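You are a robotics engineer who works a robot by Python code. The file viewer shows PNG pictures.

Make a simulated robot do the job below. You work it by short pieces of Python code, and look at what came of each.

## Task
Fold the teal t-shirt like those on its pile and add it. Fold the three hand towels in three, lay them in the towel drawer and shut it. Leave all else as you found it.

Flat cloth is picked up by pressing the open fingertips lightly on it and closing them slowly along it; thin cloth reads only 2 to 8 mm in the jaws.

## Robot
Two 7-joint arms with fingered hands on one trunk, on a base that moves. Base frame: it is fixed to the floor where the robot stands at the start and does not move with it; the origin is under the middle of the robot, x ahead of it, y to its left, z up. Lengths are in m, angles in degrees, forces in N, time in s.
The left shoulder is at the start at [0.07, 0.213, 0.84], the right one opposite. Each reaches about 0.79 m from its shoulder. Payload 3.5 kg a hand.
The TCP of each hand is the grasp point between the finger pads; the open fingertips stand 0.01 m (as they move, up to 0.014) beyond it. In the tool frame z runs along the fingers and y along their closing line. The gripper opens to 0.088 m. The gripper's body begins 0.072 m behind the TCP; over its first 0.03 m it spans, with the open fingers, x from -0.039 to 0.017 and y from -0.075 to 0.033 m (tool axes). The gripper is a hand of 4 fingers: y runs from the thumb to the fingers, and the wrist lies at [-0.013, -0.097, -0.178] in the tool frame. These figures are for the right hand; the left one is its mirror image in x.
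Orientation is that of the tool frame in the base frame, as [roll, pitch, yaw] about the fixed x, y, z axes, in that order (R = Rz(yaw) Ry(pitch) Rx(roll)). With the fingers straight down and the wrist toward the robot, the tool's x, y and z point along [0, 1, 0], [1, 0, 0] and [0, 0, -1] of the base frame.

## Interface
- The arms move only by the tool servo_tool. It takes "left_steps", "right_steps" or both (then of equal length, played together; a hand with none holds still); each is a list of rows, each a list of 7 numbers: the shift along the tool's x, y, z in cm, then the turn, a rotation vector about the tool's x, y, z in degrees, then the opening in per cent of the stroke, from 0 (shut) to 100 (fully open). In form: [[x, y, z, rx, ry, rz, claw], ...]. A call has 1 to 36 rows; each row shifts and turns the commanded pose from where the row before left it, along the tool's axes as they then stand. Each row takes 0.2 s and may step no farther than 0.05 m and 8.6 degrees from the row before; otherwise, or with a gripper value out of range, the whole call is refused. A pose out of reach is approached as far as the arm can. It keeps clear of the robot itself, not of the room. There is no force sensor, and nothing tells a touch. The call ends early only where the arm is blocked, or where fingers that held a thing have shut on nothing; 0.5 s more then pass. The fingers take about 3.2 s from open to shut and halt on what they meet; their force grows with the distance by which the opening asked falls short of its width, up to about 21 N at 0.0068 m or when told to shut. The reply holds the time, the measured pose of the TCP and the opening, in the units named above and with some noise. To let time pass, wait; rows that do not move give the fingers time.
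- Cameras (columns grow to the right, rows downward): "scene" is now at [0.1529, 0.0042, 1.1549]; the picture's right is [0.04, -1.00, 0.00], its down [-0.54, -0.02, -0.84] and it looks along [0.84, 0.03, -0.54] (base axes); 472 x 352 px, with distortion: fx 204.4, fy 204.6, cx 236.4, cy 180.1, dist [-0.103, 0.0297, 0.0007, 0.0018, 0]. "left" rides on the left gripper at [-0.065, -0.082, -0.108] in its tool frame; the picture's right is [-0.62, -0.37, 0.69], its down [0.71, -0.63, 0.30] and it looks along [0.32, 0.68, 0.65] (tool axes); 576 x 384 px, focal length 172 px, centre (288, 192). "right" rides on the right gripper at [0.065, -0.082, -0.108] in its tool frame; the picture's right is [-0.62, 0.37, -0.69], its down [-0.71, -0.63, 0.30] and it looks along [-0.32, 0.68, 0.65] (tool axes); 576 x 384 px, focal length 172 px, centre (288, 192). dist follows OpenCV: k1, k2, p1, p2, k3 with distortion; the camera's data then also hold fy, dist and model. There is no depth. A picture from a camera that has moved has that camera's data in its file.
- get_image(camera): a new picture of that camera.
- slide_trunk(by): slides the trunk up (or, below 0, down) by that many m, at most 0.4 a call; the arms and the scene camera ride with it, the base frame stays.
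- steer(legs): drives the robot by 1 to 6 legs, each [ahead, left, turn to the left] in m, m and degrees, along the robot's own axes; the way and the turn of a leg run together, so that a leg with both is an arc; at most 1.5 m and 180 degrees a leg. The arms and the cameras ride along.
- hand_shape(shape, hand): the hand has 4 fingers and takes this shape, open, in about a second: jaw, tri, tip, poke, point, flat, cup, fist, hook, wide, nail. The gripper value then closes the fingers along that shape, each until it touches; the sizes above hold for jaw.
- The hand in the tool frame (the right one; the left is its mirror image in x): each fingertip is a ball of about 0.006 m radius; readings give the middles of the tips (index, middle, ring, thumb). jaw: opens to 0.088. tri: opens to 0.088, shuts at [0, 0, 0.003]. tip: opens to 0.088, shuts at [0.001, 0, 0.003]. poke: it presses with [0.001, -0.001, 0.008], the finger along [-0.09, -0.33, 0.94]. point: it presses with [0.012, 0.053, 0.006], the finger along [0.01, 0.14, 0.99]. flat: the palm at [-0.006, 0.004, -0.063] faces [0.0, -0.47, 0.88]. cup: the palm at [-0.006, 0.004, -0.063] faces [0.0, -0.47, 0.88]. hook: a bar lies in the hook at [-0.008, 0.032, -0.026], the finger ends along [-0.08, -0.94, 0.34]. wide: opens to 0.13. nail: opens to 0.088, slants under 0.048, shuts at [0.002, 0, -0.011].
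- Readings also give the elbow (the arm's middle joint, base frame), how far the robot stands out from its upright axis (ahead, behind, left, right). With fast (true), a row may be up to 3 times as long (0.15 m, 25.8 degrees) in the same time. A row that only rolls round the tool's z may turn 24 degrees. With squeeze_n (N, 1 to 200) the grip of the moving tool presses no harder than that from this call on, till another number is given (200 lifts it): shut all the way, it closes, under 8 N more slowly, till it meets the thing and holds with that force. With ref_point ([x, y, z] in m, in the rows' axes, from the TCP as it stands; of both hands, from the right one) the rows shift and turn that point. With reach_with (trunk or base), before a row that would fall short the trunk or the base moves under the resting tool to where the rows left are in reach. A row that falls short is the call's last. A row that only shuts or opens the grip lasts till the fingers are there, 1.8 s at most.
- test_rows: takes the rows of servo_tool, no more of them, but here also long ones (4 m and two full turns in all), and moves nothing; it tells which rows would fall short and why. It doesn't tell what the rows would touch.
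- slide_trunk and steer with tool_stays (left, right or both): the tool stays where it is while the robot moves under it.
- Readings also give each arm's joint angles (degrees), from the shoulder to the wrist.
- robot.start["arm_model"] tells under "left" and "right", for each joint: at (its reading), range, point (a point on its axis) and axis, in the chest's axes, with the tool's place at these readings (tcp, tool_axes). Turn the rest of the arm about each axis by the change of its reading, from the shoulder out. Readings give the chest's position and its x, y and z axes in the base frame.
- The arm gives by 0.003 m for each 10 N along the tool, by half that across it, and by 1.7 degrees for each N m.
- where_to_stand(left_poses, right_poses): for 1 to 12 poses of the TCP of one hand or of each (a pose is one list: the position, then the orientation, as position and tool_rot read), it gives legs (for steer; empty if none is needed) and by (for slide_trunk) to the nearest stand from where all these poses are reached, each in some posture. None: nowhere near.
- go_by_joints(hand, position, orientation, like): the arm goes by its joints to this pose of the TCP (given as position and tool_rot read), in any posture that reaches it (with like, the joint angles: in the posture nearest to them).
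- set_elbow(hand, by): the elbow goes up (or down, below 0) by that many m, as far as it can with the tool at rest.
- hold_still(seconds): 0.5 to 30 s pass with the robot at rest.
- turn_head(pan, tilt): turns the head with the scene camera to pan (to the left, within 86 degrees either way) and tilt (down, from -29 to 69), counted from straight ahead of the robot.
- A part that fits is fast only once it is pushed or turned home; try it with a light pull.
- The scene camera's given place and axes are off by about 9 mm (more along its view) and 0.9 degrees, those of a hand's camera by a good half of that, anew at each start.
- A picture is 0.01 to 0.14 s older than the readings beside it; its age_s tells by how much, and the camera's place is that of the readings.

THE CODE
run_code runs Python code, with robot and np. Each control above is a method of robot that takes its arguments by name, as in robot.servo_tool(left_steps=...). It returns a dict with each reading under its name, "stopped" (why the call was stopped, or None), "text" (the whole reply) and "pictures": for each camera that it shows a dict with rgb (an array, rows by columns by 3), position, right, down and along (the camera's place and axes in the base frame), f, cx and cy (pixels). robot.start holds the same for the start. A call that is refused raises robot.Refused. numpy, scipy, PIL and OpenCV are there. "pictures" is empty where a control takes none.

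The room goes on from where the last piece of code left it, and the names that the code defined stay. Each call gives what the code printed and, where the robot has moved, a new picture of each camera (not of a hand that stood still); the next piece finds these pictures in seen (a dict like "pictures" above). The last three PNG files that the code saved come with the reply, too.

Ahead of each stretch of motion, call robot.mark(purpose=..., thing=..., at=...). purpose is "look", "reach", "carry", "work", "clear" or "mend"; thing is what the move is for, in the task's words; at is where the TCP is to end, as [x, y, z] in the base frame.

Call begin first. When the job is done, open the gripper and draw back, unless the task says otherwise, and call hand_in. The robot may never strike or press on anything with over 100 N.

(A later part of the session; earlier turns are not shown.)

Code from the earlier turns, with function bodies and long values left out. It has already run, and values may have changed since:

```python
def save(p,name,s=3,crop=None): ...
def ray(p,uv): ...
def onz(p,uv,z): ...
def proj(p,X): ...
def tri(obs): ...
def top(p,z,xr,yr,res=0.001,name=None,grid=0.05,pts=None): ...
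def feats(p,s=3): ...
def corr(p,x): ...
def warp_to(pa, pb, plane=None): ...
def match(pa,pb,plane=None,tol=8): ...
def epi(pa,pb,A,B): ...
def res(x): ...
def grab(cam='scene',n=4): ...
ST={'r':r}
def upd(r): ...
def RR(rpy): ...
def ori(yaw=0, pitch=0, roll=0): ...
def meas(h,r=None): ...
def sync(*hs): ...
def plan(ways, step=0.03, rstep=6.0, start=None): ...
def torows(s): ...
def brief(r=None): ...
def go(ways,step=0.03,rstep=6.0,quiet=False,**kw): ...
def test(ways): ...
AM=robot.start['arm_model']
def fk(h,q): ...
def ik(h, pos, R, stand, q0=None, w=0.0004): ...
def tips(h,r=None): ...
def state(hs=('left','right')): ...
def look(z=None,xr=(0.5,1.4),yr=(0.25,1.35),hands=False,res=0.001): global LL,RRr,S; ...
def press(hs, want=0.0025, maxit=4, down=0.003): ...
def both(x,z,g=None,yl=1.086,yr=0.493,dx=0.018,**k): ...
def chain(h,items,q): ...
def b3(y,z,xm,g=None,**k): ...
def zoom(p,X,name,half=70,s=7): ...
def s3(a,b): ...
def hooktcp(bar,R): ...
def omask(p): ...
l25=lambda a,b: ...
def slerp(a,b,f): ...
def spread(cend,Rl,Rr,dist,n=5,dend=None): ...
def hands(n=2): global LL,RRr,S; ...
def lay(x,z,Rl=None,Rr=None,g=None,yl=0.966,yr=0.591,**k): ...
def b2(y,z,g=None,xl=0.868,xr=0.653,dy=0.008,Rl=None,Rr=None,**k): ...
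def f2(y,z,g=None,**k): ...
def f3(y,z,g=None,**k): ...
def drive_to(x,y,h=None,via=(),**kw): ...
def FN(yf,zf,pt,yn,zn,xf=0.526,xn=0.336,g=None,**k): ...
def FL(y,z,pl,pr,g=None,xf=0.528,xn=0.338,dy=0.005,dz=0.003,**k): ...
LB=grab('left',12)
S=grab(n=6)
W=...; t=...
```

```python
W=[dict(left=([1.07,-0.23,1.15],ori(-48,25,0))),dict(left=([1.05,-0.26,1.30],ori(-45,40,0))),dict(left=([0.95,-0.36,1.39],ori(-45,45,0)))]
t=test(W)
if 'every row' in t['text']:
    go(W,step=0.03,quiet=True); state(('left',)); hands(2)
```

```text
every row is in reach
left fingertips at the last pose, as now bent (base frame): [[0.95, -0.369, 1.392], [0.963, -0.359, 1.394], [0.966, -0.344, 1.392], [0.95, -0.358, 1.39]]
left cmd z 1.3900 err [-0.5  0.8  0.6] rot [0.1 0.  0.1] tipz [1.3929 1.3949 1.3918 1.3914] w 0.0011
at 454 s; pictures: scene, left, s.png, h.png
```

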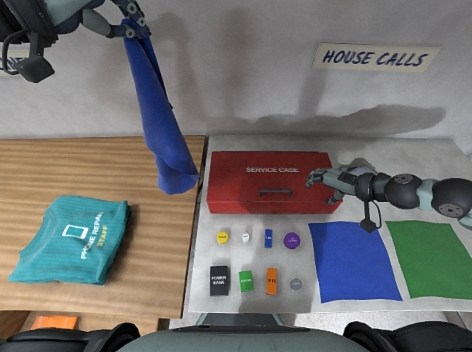

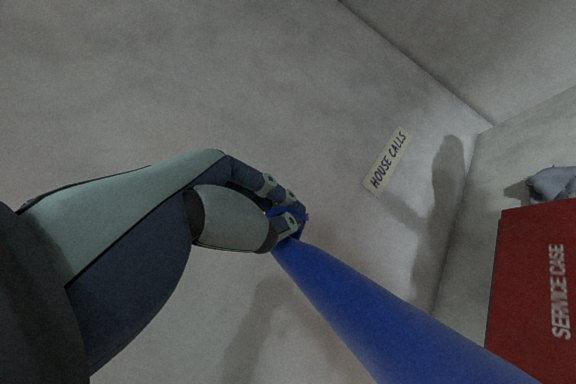

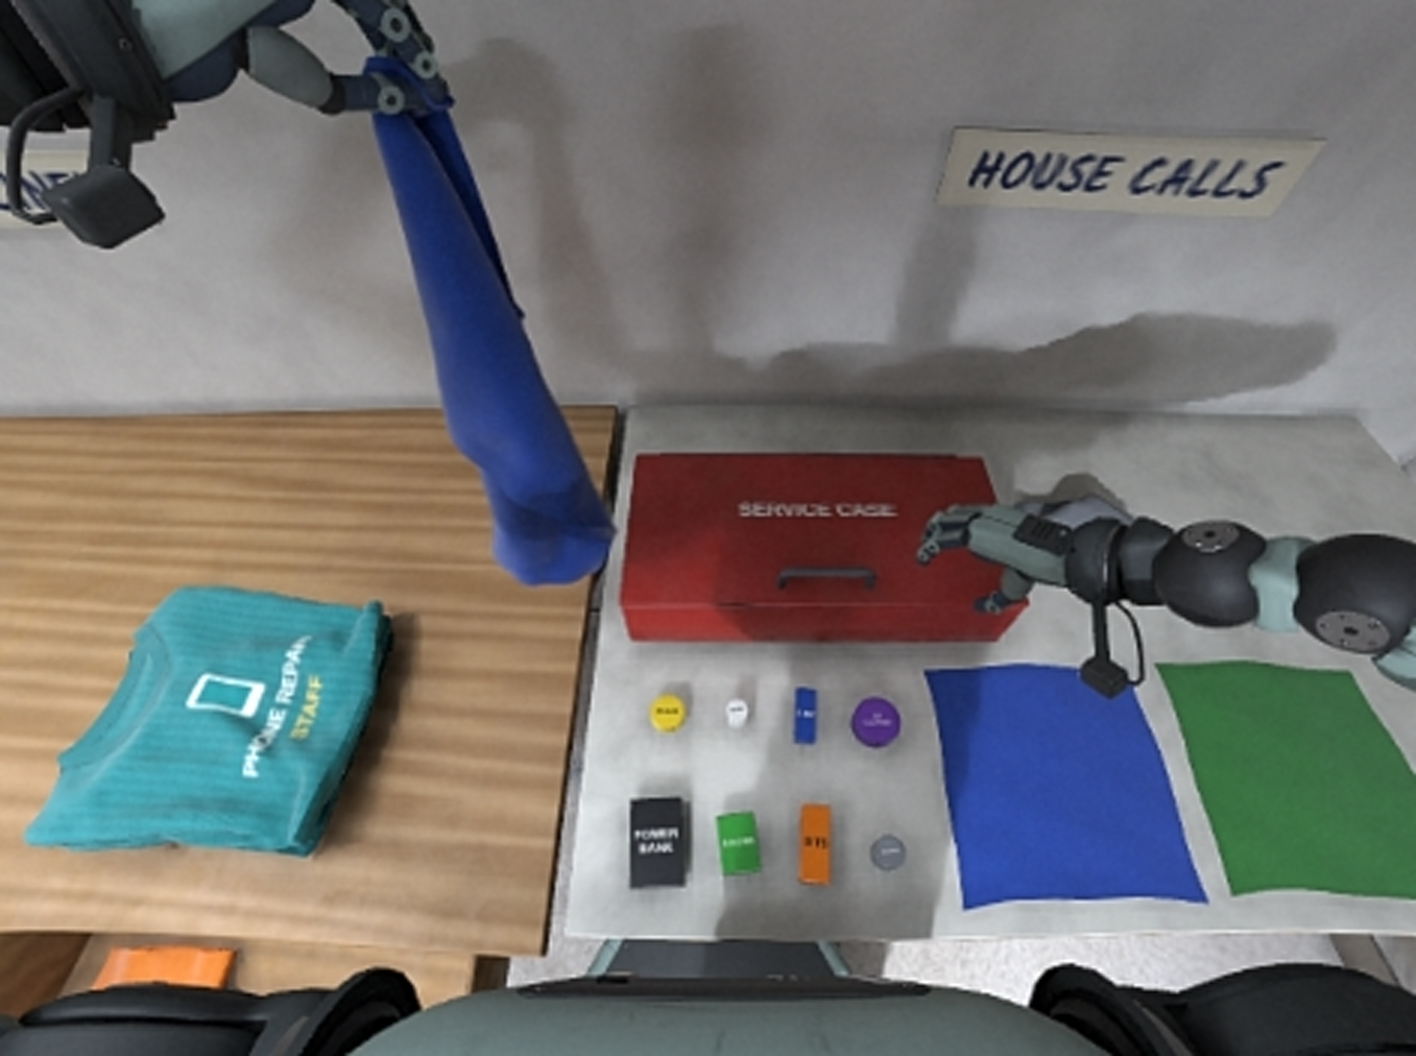

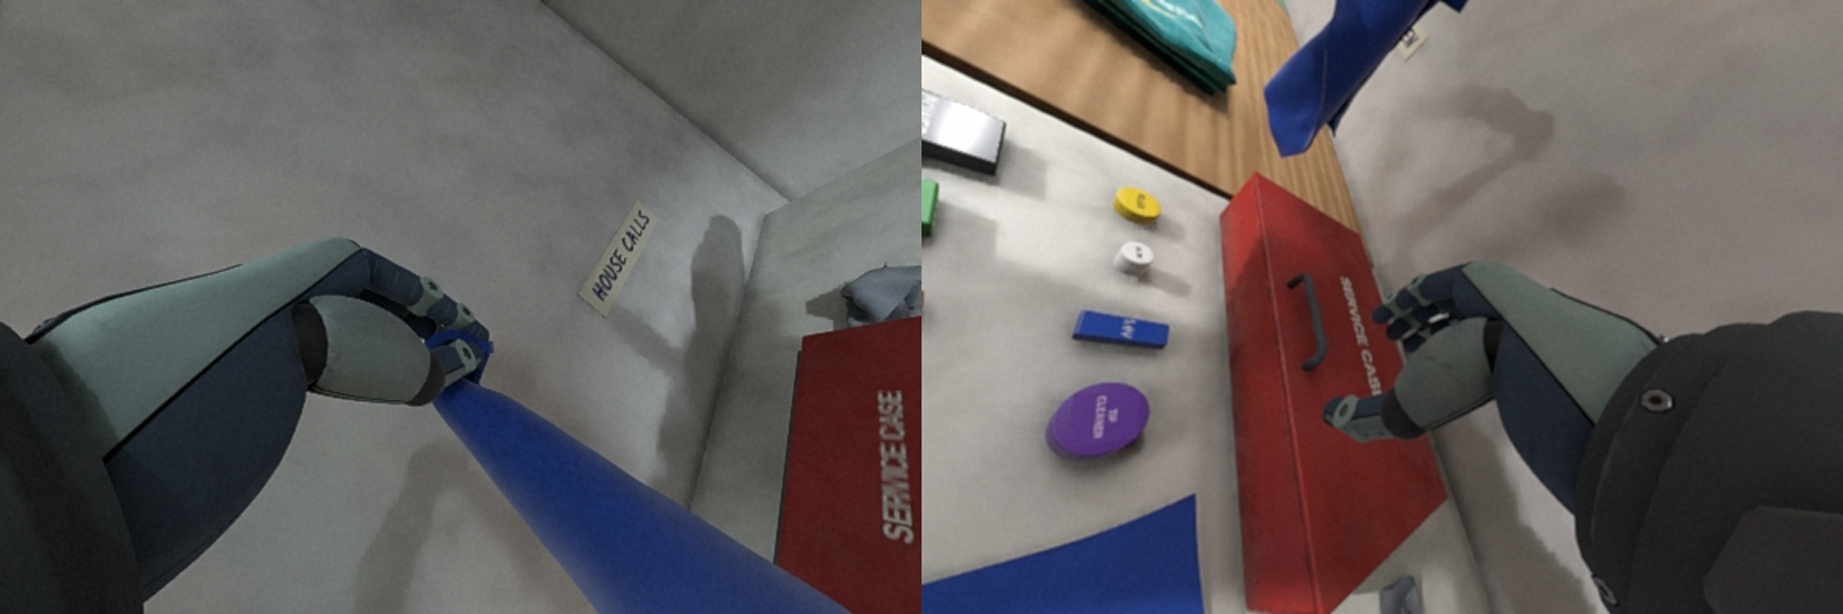

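```python
robot.mark(purpose='carry',thing='blue hand towel',at=[0.82,0.90,1.39])
r=drive_to(0.30,0.76,-1.45,via=[(0.14,-0.47),(0.14,0.56)])
hands(2)
```

```text
legs [[-0.294, 0.041, 0.0], [-0.005, 1.03, 0.0], [0.157, 0.202, -1.15]]
left [0.8274, 0.8959, 1.3897] [135.1, 0.0, 43.3] w 0.0011 err mm [0. 0. 0.] q [169.8, 54.8, 33.7, 108.1, 4.4, -17.1, -51.5] elb [0.4492, 1.1949, 1.4032]
right [0.7305, 0.5216, 1.0299] [165.0, 0.1, 134.3] w 0.0507 err mm [0. 0. 0.] q [153.9, 77.8, 16.2, 130.6, 22.8, -1.7, -89.4] elb [0.4159, 0.2508, 1.2779]
t 463.0 base [0.309, 0.7561, -1.8] chest [0.3114, 0.7557, 1.2267] stopped None
at 464 s; pictures: scene, right, left, s.png, h.png
```

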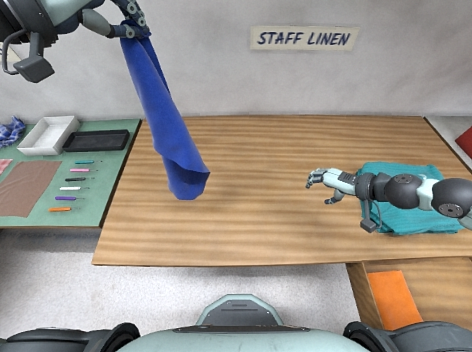

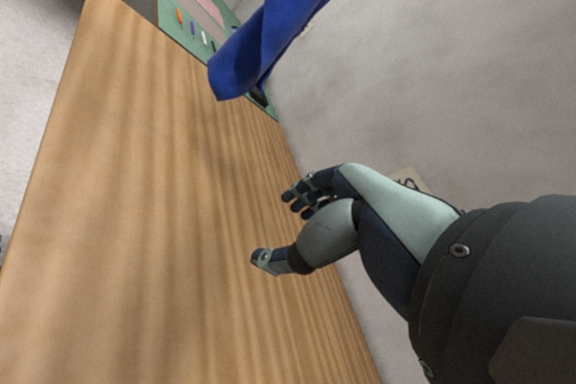

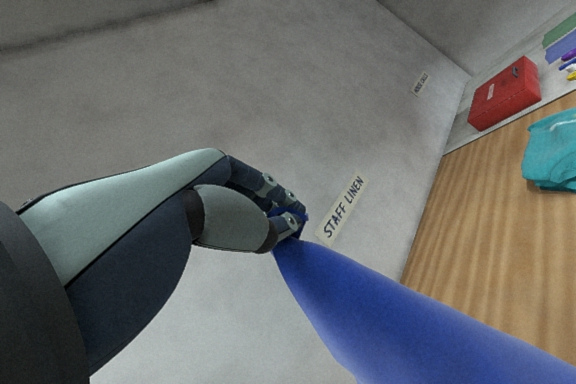

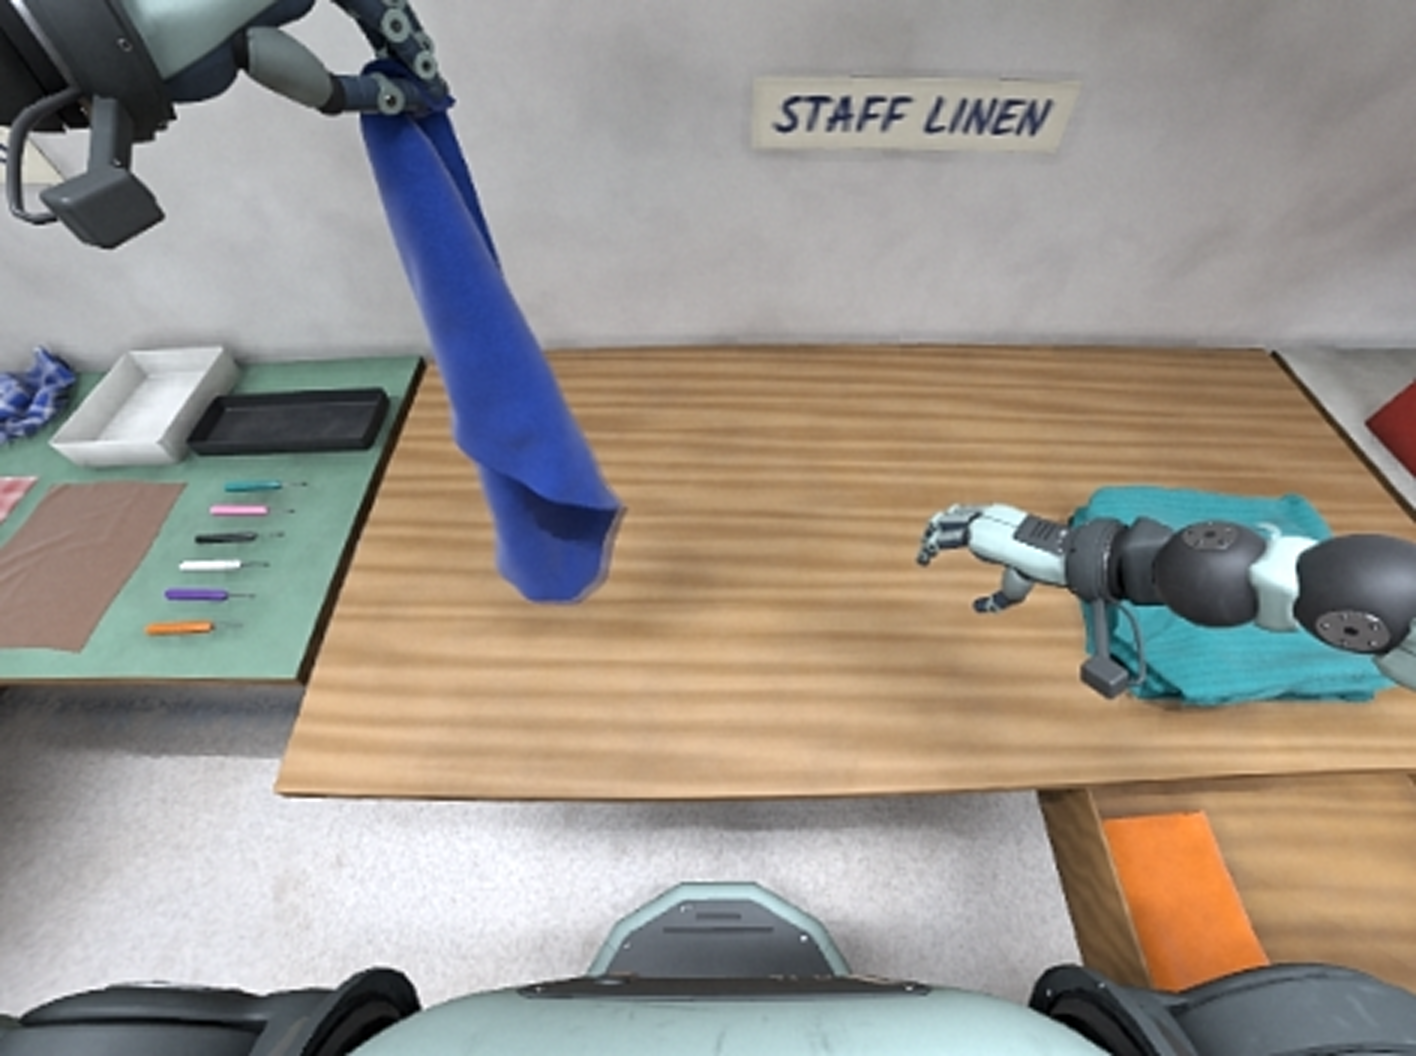

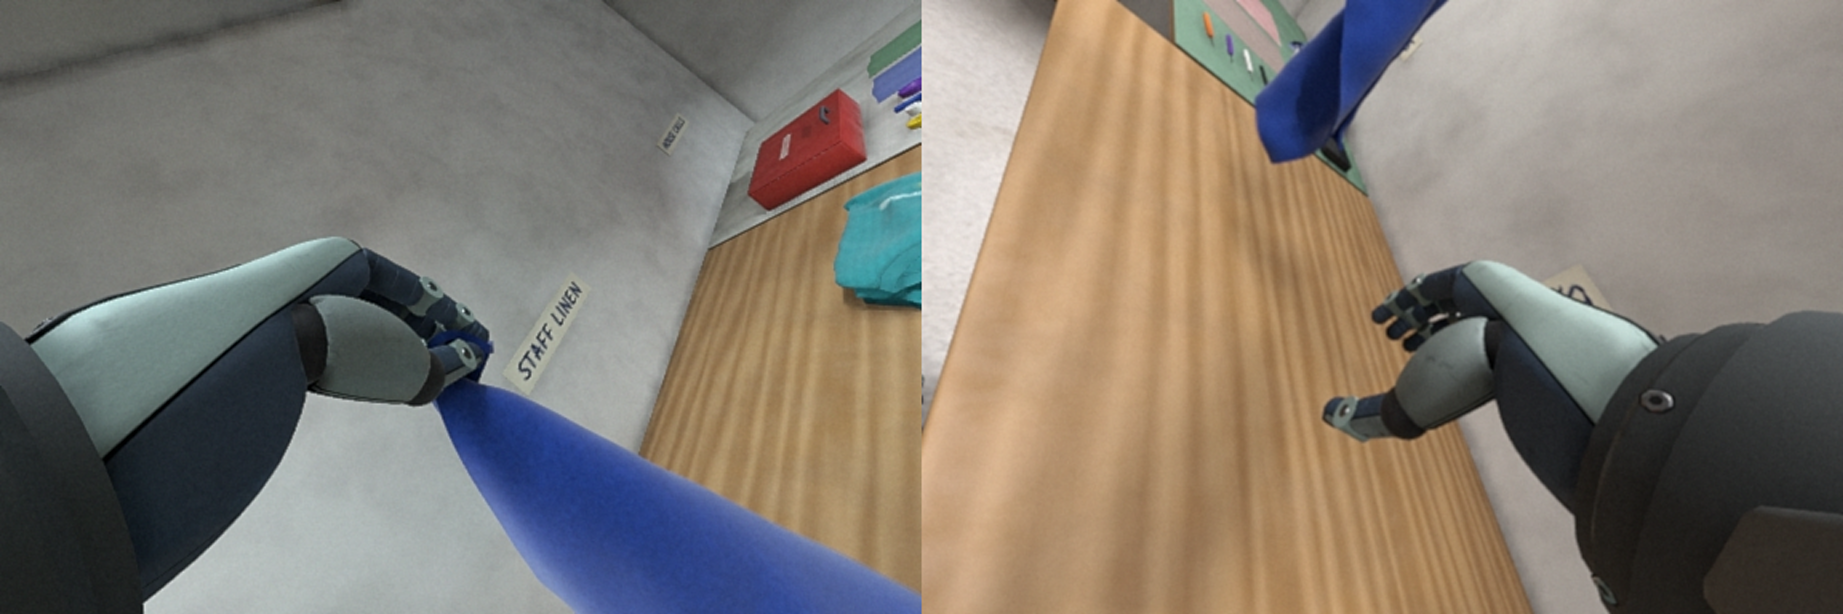

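```python
S=grab(n=4); RRr=grab('right',4)
m3=zoom(S,[0.82,0.87,1.0],'c.png',half=55,s=9)
m1=zoom(RRr,[0.82,0.87,1.0],'a.png',half=60,s=8)
```

```text
c.png origin 138 120 scale 9
a.png origin 185 8 scale 8
at 466 s; pictures: c.png, a.png
```

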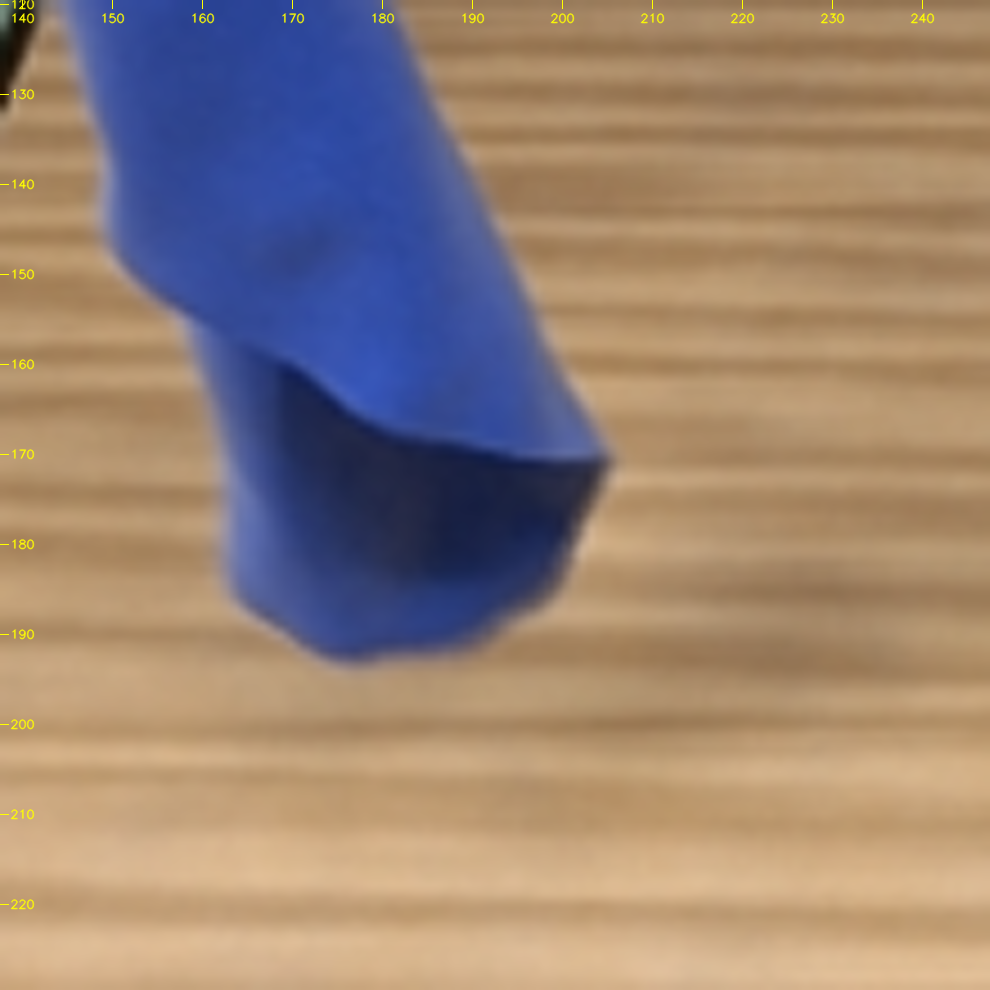

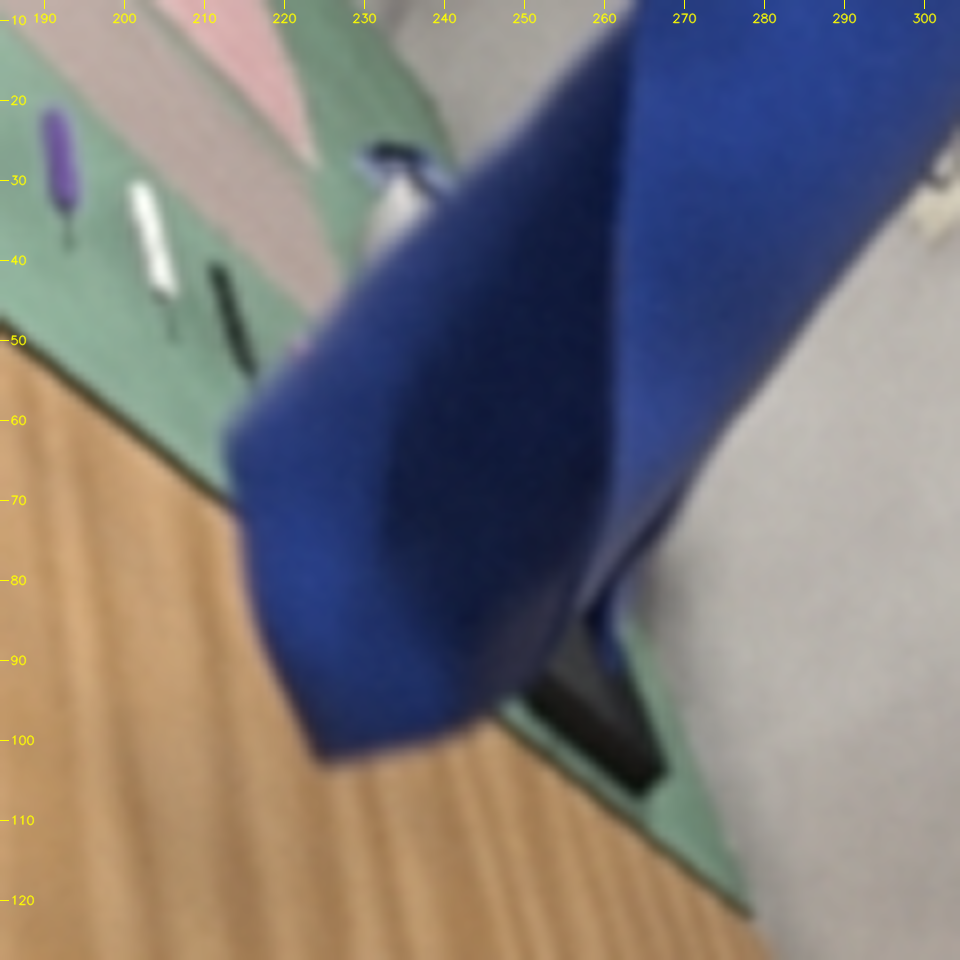

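```python
st=tuple(ST['r']['robot x, y, heading'])+(ST['r']['chest position'][2],)
for pos,yw,pt in [([0.72,0.78,1.36],-140,45),([0.70,0.75,1.36],-150,45),([0.72,0.78,1.36],-130,45),([0.70,0.75,1.36],-150,30),([0.68,0.72,1.34],-160,40)]:
    print(pos,yw,pt,ik('left',pos,ori(yw,pt,0),st))
    t=test([dict(left=(pos,ori(yw,pt,0)))])
print(AM['left']['range'],AM['right']['range'])
```

```text
[0.72, 0.78, 1.36] -140 45 (array([ 106.,   25.,  101.,   62.,    3., -101.,  -72.]), 0.0, array([0.65, 1.06, 1.31]))
left hand would fall short: row 4 (row 4: the arm would meet the robot's body; short by 0.019 m and 11.0 degrees; another posture of the arm reaches the last pose; with reach_with the robot looks for a place from which the rows are in reach)
left fingertips at the last pose, as now bent (base frame): [[0.709, 0.778, 1.362], [0.717, 0.764, 1.364], [0.733, 0.76, 1.36], [0.72, 0.777, 1.36]]
[0.7, 0.75, 1.36] -150 45 (array([ 105.,   16.,  103.,   58.,    6., -106.,  -75.]), 0.0, array([0.66, 1.01, 1.31]))
left hand would fall short: row 4 (row 4: the arm would meet the robot's body; short by 0.037 m and 19.0 degrees; another posture of the arm reaches the last pose; with reach_with the robot looks for a place from which the rows are in reach)
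left fingertips at the last pose, as now bent (base frame): [[0.689, 0.749, 1.362], [0.695, 0.735, 1.364], [0.709, 0.728, 1.36], [0.699, 0.746, 1.36]]
[0.72, 0.78, 1.36] -130 45 (array([107.,  32.,  97.,  72.,  -8., -89., -62.]), 0.0, array([0.64, 1.09, 1.31]))
every row is in reach
left fingertips at the last pose, as now bent (base frame): [[0.709, 0.776, 1.362], [0.72, 0.764, 1.364], [0.736, 0.763, 1.36], [0.72, 0.777, 1.36]]
[0.7, 0.75, 1.36] -150 30 (array([ 117.,   14.,   89.,   56.,    3., -110.,  -79.]), 0.0, array([0.65, 1.  , 1.36]))
every row is in reach
left fingertips at the last pose, as now bent (base frame): [[0.688, 0.749, 1.36], [0.694, 0.734, 1.361], [0.709, 0.728, 1.36], [0.699, 0.746, 1.36]]
[0.68, 0.72, 1.34] -160 40 (array([ 108.,    8.,   98.,   55.,    5., -112.,  -81.]), 0.0, array([0.66, 0.97, 1.32]))
left hand would fall short: row 4 (row 4: the arm would meet the robot's body; short by 0.005 m and 2.0 degrees; no clear posture reaches the last pose from here; it does with the base 0.1 m ahead and 0.0 to the left; it does with the tool turned by [5.0, -14.0, 0.0] degrees about the base axes; with reach_with the robot looks for a place from which the rows are in reach)
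left fingertips at the last pose, as now bent (base frame): [[0.669, 0.721, 1.341], [0.672, 0.705, 1.343], [0.686, 0.696, 1.34], [0.679, 0.716, 1.339]]
[[-66.0, 170.0], [-23.0, 147.0], [-147.0, 147.0], [2.0, 144.0], [-84.0, 84.0], [-115.0, 115.0], [-172.0, 172.0]] [[-66.0, 170.0], [-23.0, 147.0], [-147.0, 147.0], [2.0, 144.0], [-84.0, 84.0], [-115.0, 115.0], [-172.0, 172.0]]
at 469 s; pictures: scene
```

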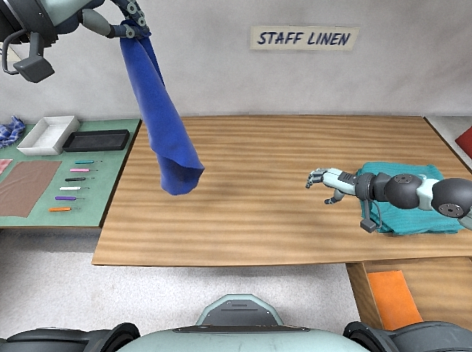

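```python
robot.mark(purpose='reach',thing='blue hand towel',at=[0.72,0.74,1.0])
W=[dict(left=([0.73,0.80,1.37],ori(-128,43,0)),right=([0.73,0.57,1.01],ori(20,0,58),60))]
t=test(W)
if 'every row' in t['text']:
    go(W,step=0.02,rstep=5,quiet=True); state(); upd(robot.hold_still(seconds=1.0)); hands(3)
```

```text
every row is in reach
left fingertips at the last pose, as now bent (base frame): [[0.719, 0.796, 1.371], [0.73, 0.784, 1.374], [0.746, 0.783, 1.37], [0.73, 0.797, 1.37]]
right fingertips at the last pose, as now bent (base frame): [[0.758, 0.585, 1.013], [0.76, 0.577, 1.0], [0.765, 0.568, 0.99], [0.698, 0.559, 1.009]]
left cmd z 1.3700 err [-1.5 -1.7  0.2] rot [-0.1 -0.1  0. ] tipz [1.3723 1.3733 1.3713 1.3702] w 0.0011
right cmd z 1.0100 err [-1.  -1.5  0.1] rot [ 0. -0.  0.] tipz [1.0134 1.0002 0.9896 1.0089] w 0.0507
at 477 s; pictures: scene, right, left, s.png, h.png
```

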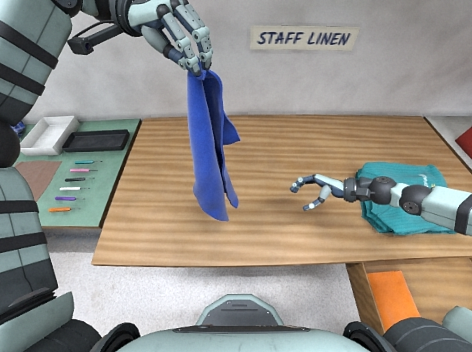

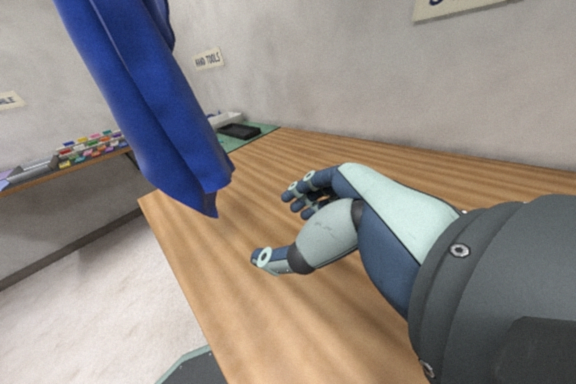

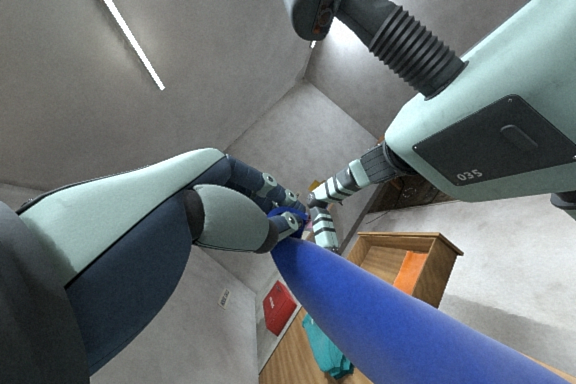

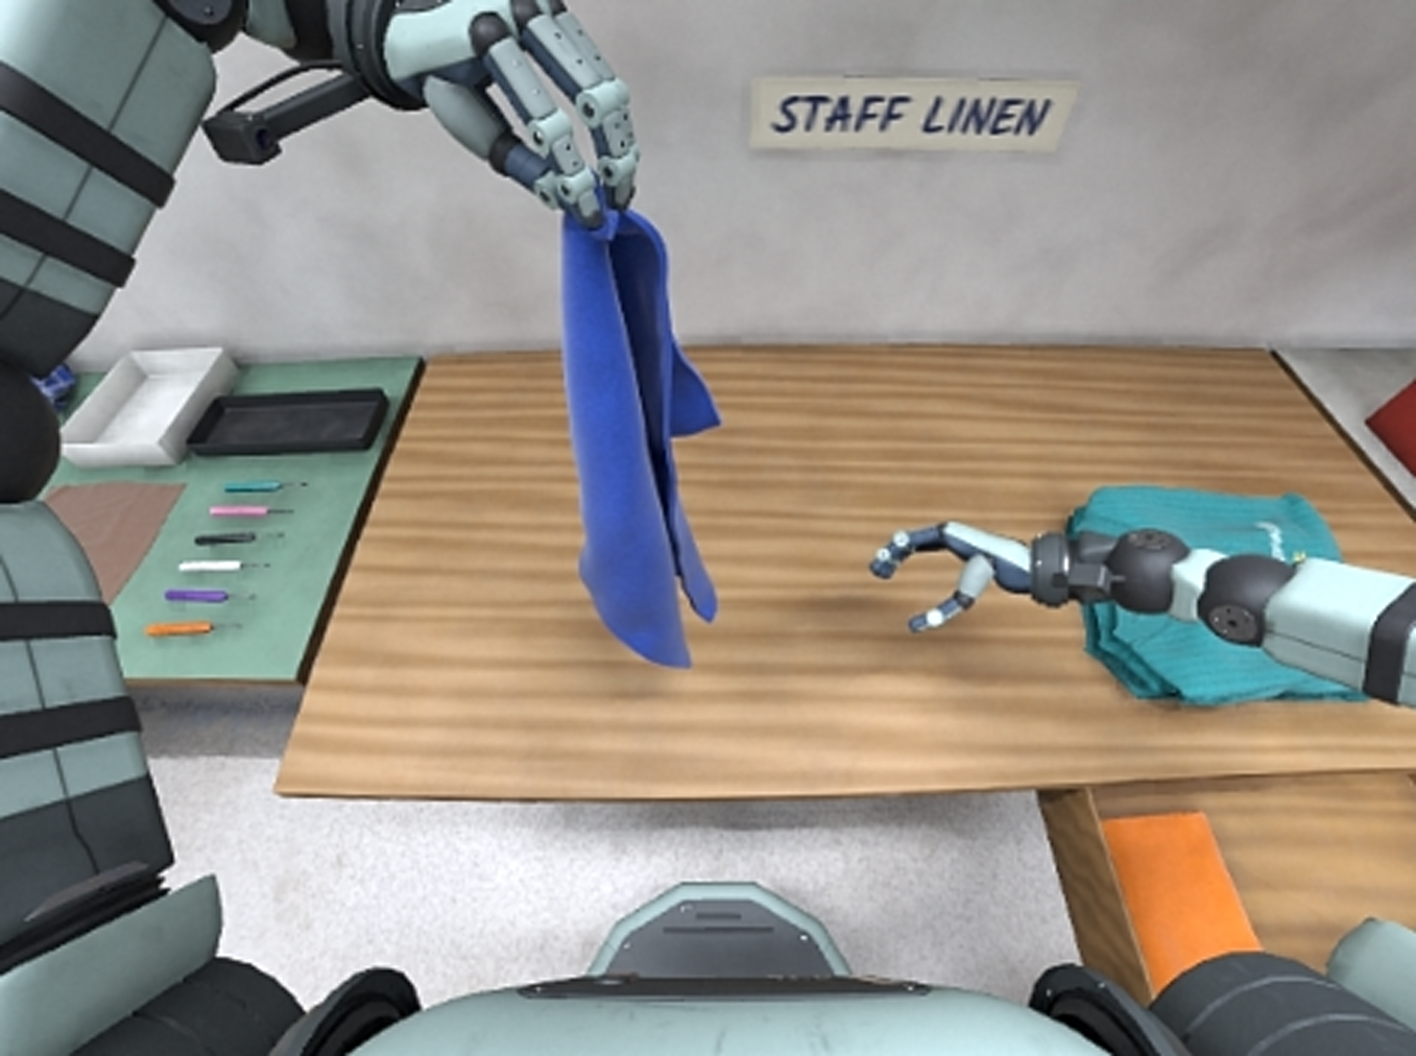

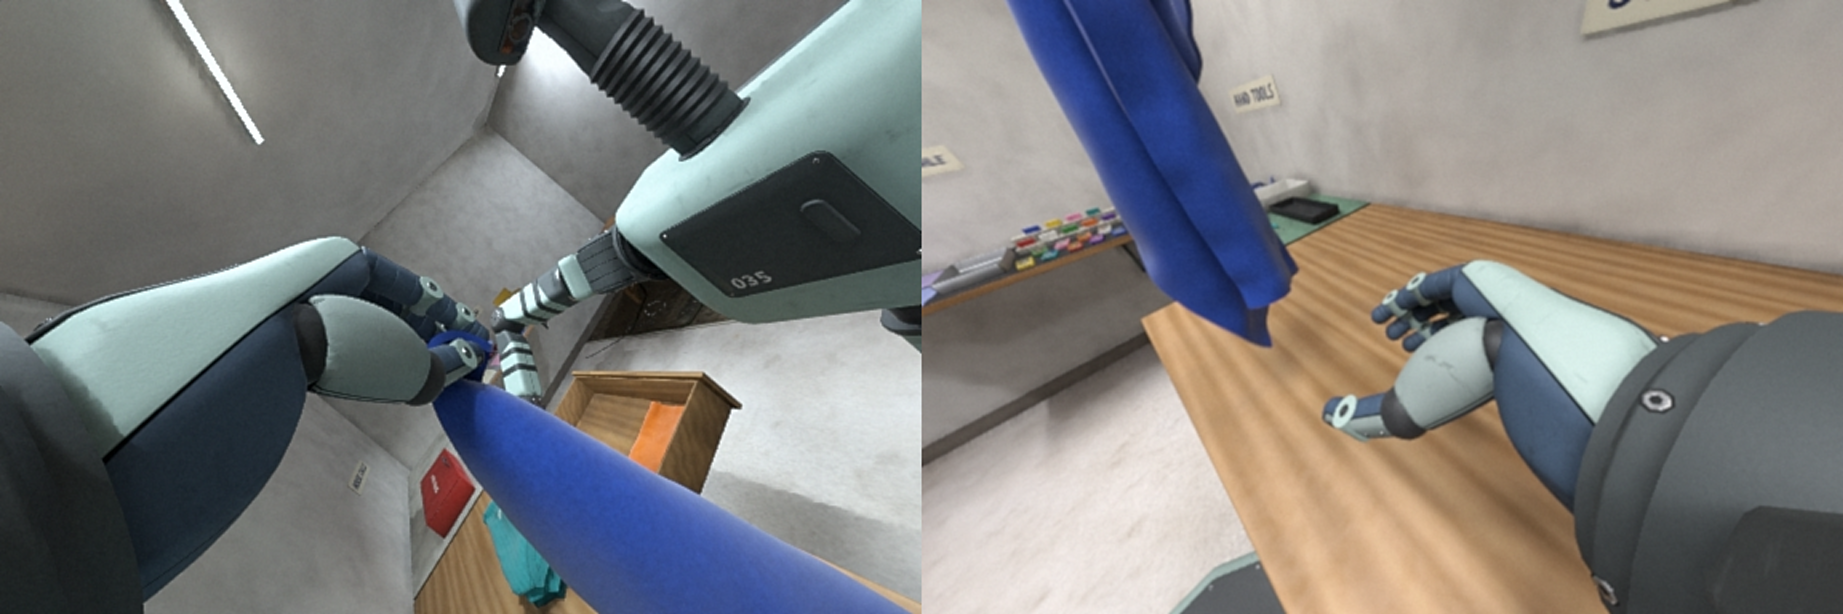

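```python
S=grab(n=5); RRr=grab('right',5)
def bright(p,g=1.5):
    q=dict(p); q['rgb']=np.clip(255*(p['rgb']/255.)**(1/g),0,255).astype(np.uint8); return q
m3=zoom(bright(S),[0.74,0.79,1.15],'c.png',half=85,s=6)
save(bright(RRr),'a.png',4,crop=(40,0,290,240))
```

```text
c.png origin 129 78 scale 6
at 479 s; pictures: c.png, a.png
```

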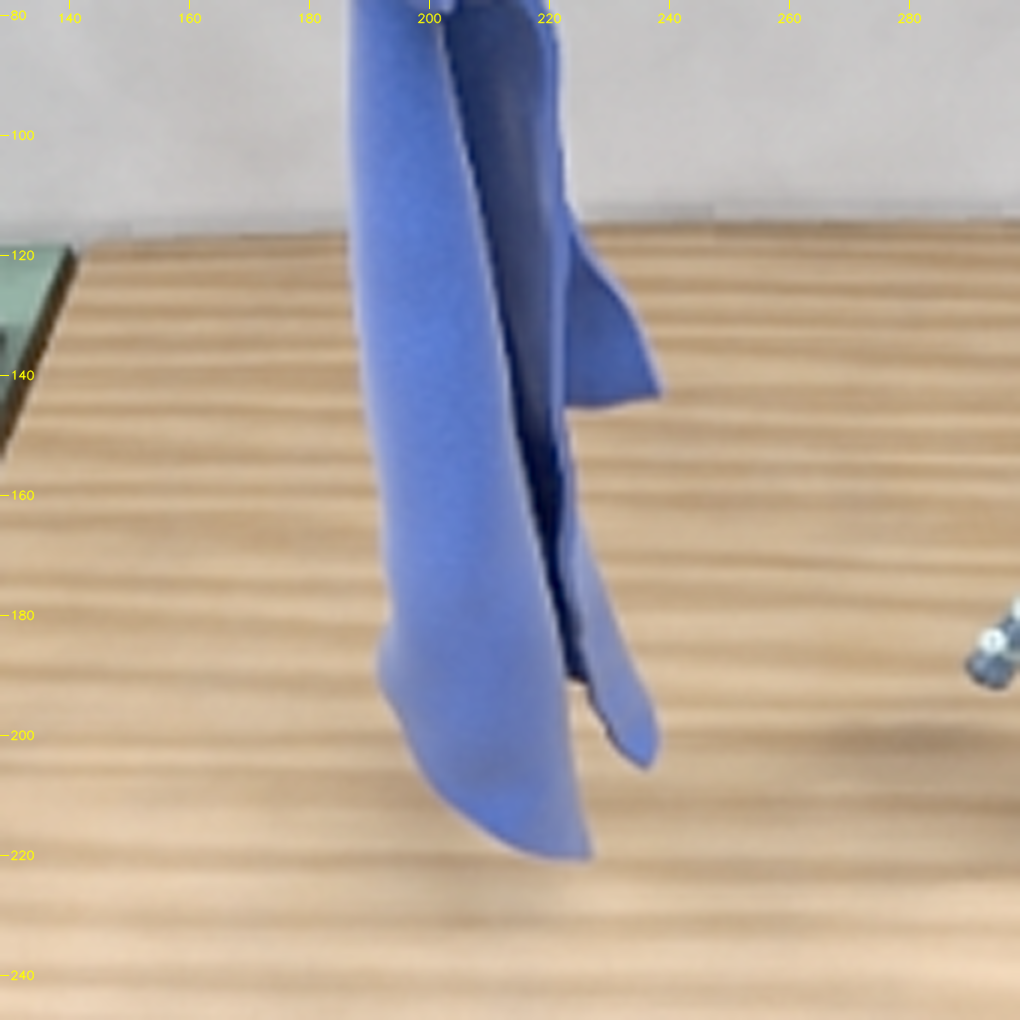

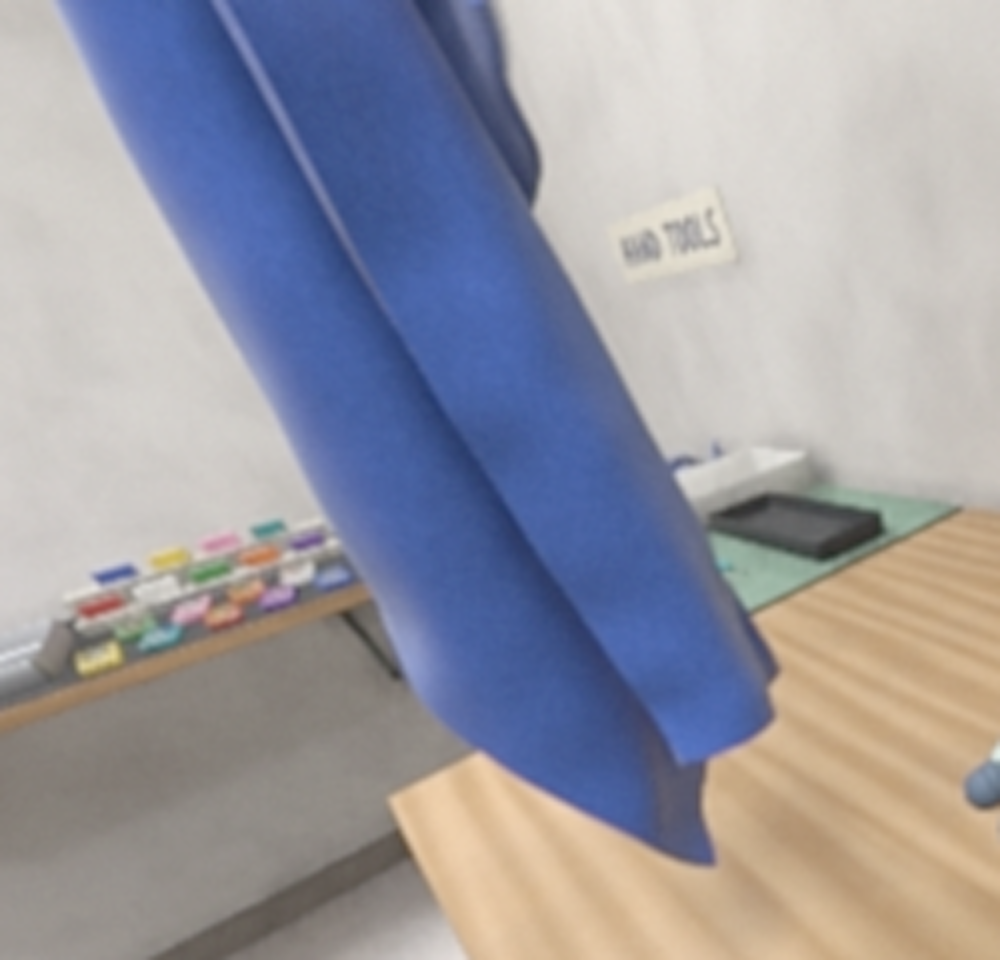

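```python
d=ray(S,(238.5,143.5))[0]; o=np.array(S['position']); P0_=meas('left')[0]
for s in np.arange(0.42,0.60,0.02):
    X=o+s*d; print(X.round(3),round(np.linalg.norm(X-P0_),3),proj(RRr,X).round(0))
print('long nb',tri([(S,(236,205.5)),(RRr,(210,191))]),'diag',tri([(S,(227,220.5)),(RRr,(218.5,216))]))
```

```text
[0.745 0.735 1.204] 0.179 [[100. -45.]]
[0.759 0.735 1.19 ] 0.194 [[133. -17.]]
[0.773 0.734 1.176] 0.21 [[160.   7.]]
[0.787 0.733 1.161] 0.226 [[182.  26.]]
[0.801 0.733 1.147] 0.243 [[201.  42.]]
[0.815 0.732 1.133] 0.261 [[217.  55.]]
[0.83  0.731 1.119] 0.279 [[231.  67.]]
[0.844 0.731 1.105] 0.297 [[243.  78.]]
[0.858 0.73  1.091] 0.315 [[254.  87.]]
long nb (array([0.7298, 0.744 , 0.9692]), [0.0017, 0.0017]) diag (array([0.7234, 0.7753, 0.8904]), [0.0064, 0.0064])
at 479 s; pictures: none, as the robot has not moved
```

```python
robot.mark(purpose='reach',thing='blue hand towel',at=[0.775,0.755,1.19])
W=[dict(right=([0.775,0.655,1.19],ori(0,0,75),60))]
t=test(W+[dict(right=([0.775,0.76,1.19],))])
if 'every row' in t['text']:
    go(W,step=0.03,quiet=True); state(); hands(4)
    m3=zoom(bright(S),[0.775,0.735,1.18],'c.png',half=45,s=11)
```

```text
every row is in reach
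right fingertips at the last pose, as now bent (base frame): [[0.806, 0.763, 1.195], [0.806, 0.759, 1.181], [0.807, 0.753, 1.168], [0.741, 0.761, 1.19]]
left cmd z 1.3700 err [-0.4 -1.6  0. ] rot [-0.1 -0.1 -0.1] tipz [1.3721 1.3731 1.3711 1.37  ] w 0.0011
right cmd z 1.1900 err [-1.1 -0.9 -0.4] rot [ 0.1  0.  -0.1] tipz [1.1942 1.1793 1.1663 1.1889] w 0.0507
c.png origin 193 96 scale 11
at 482 s; pictures: scene, right, s.png, h.png, c.png
```

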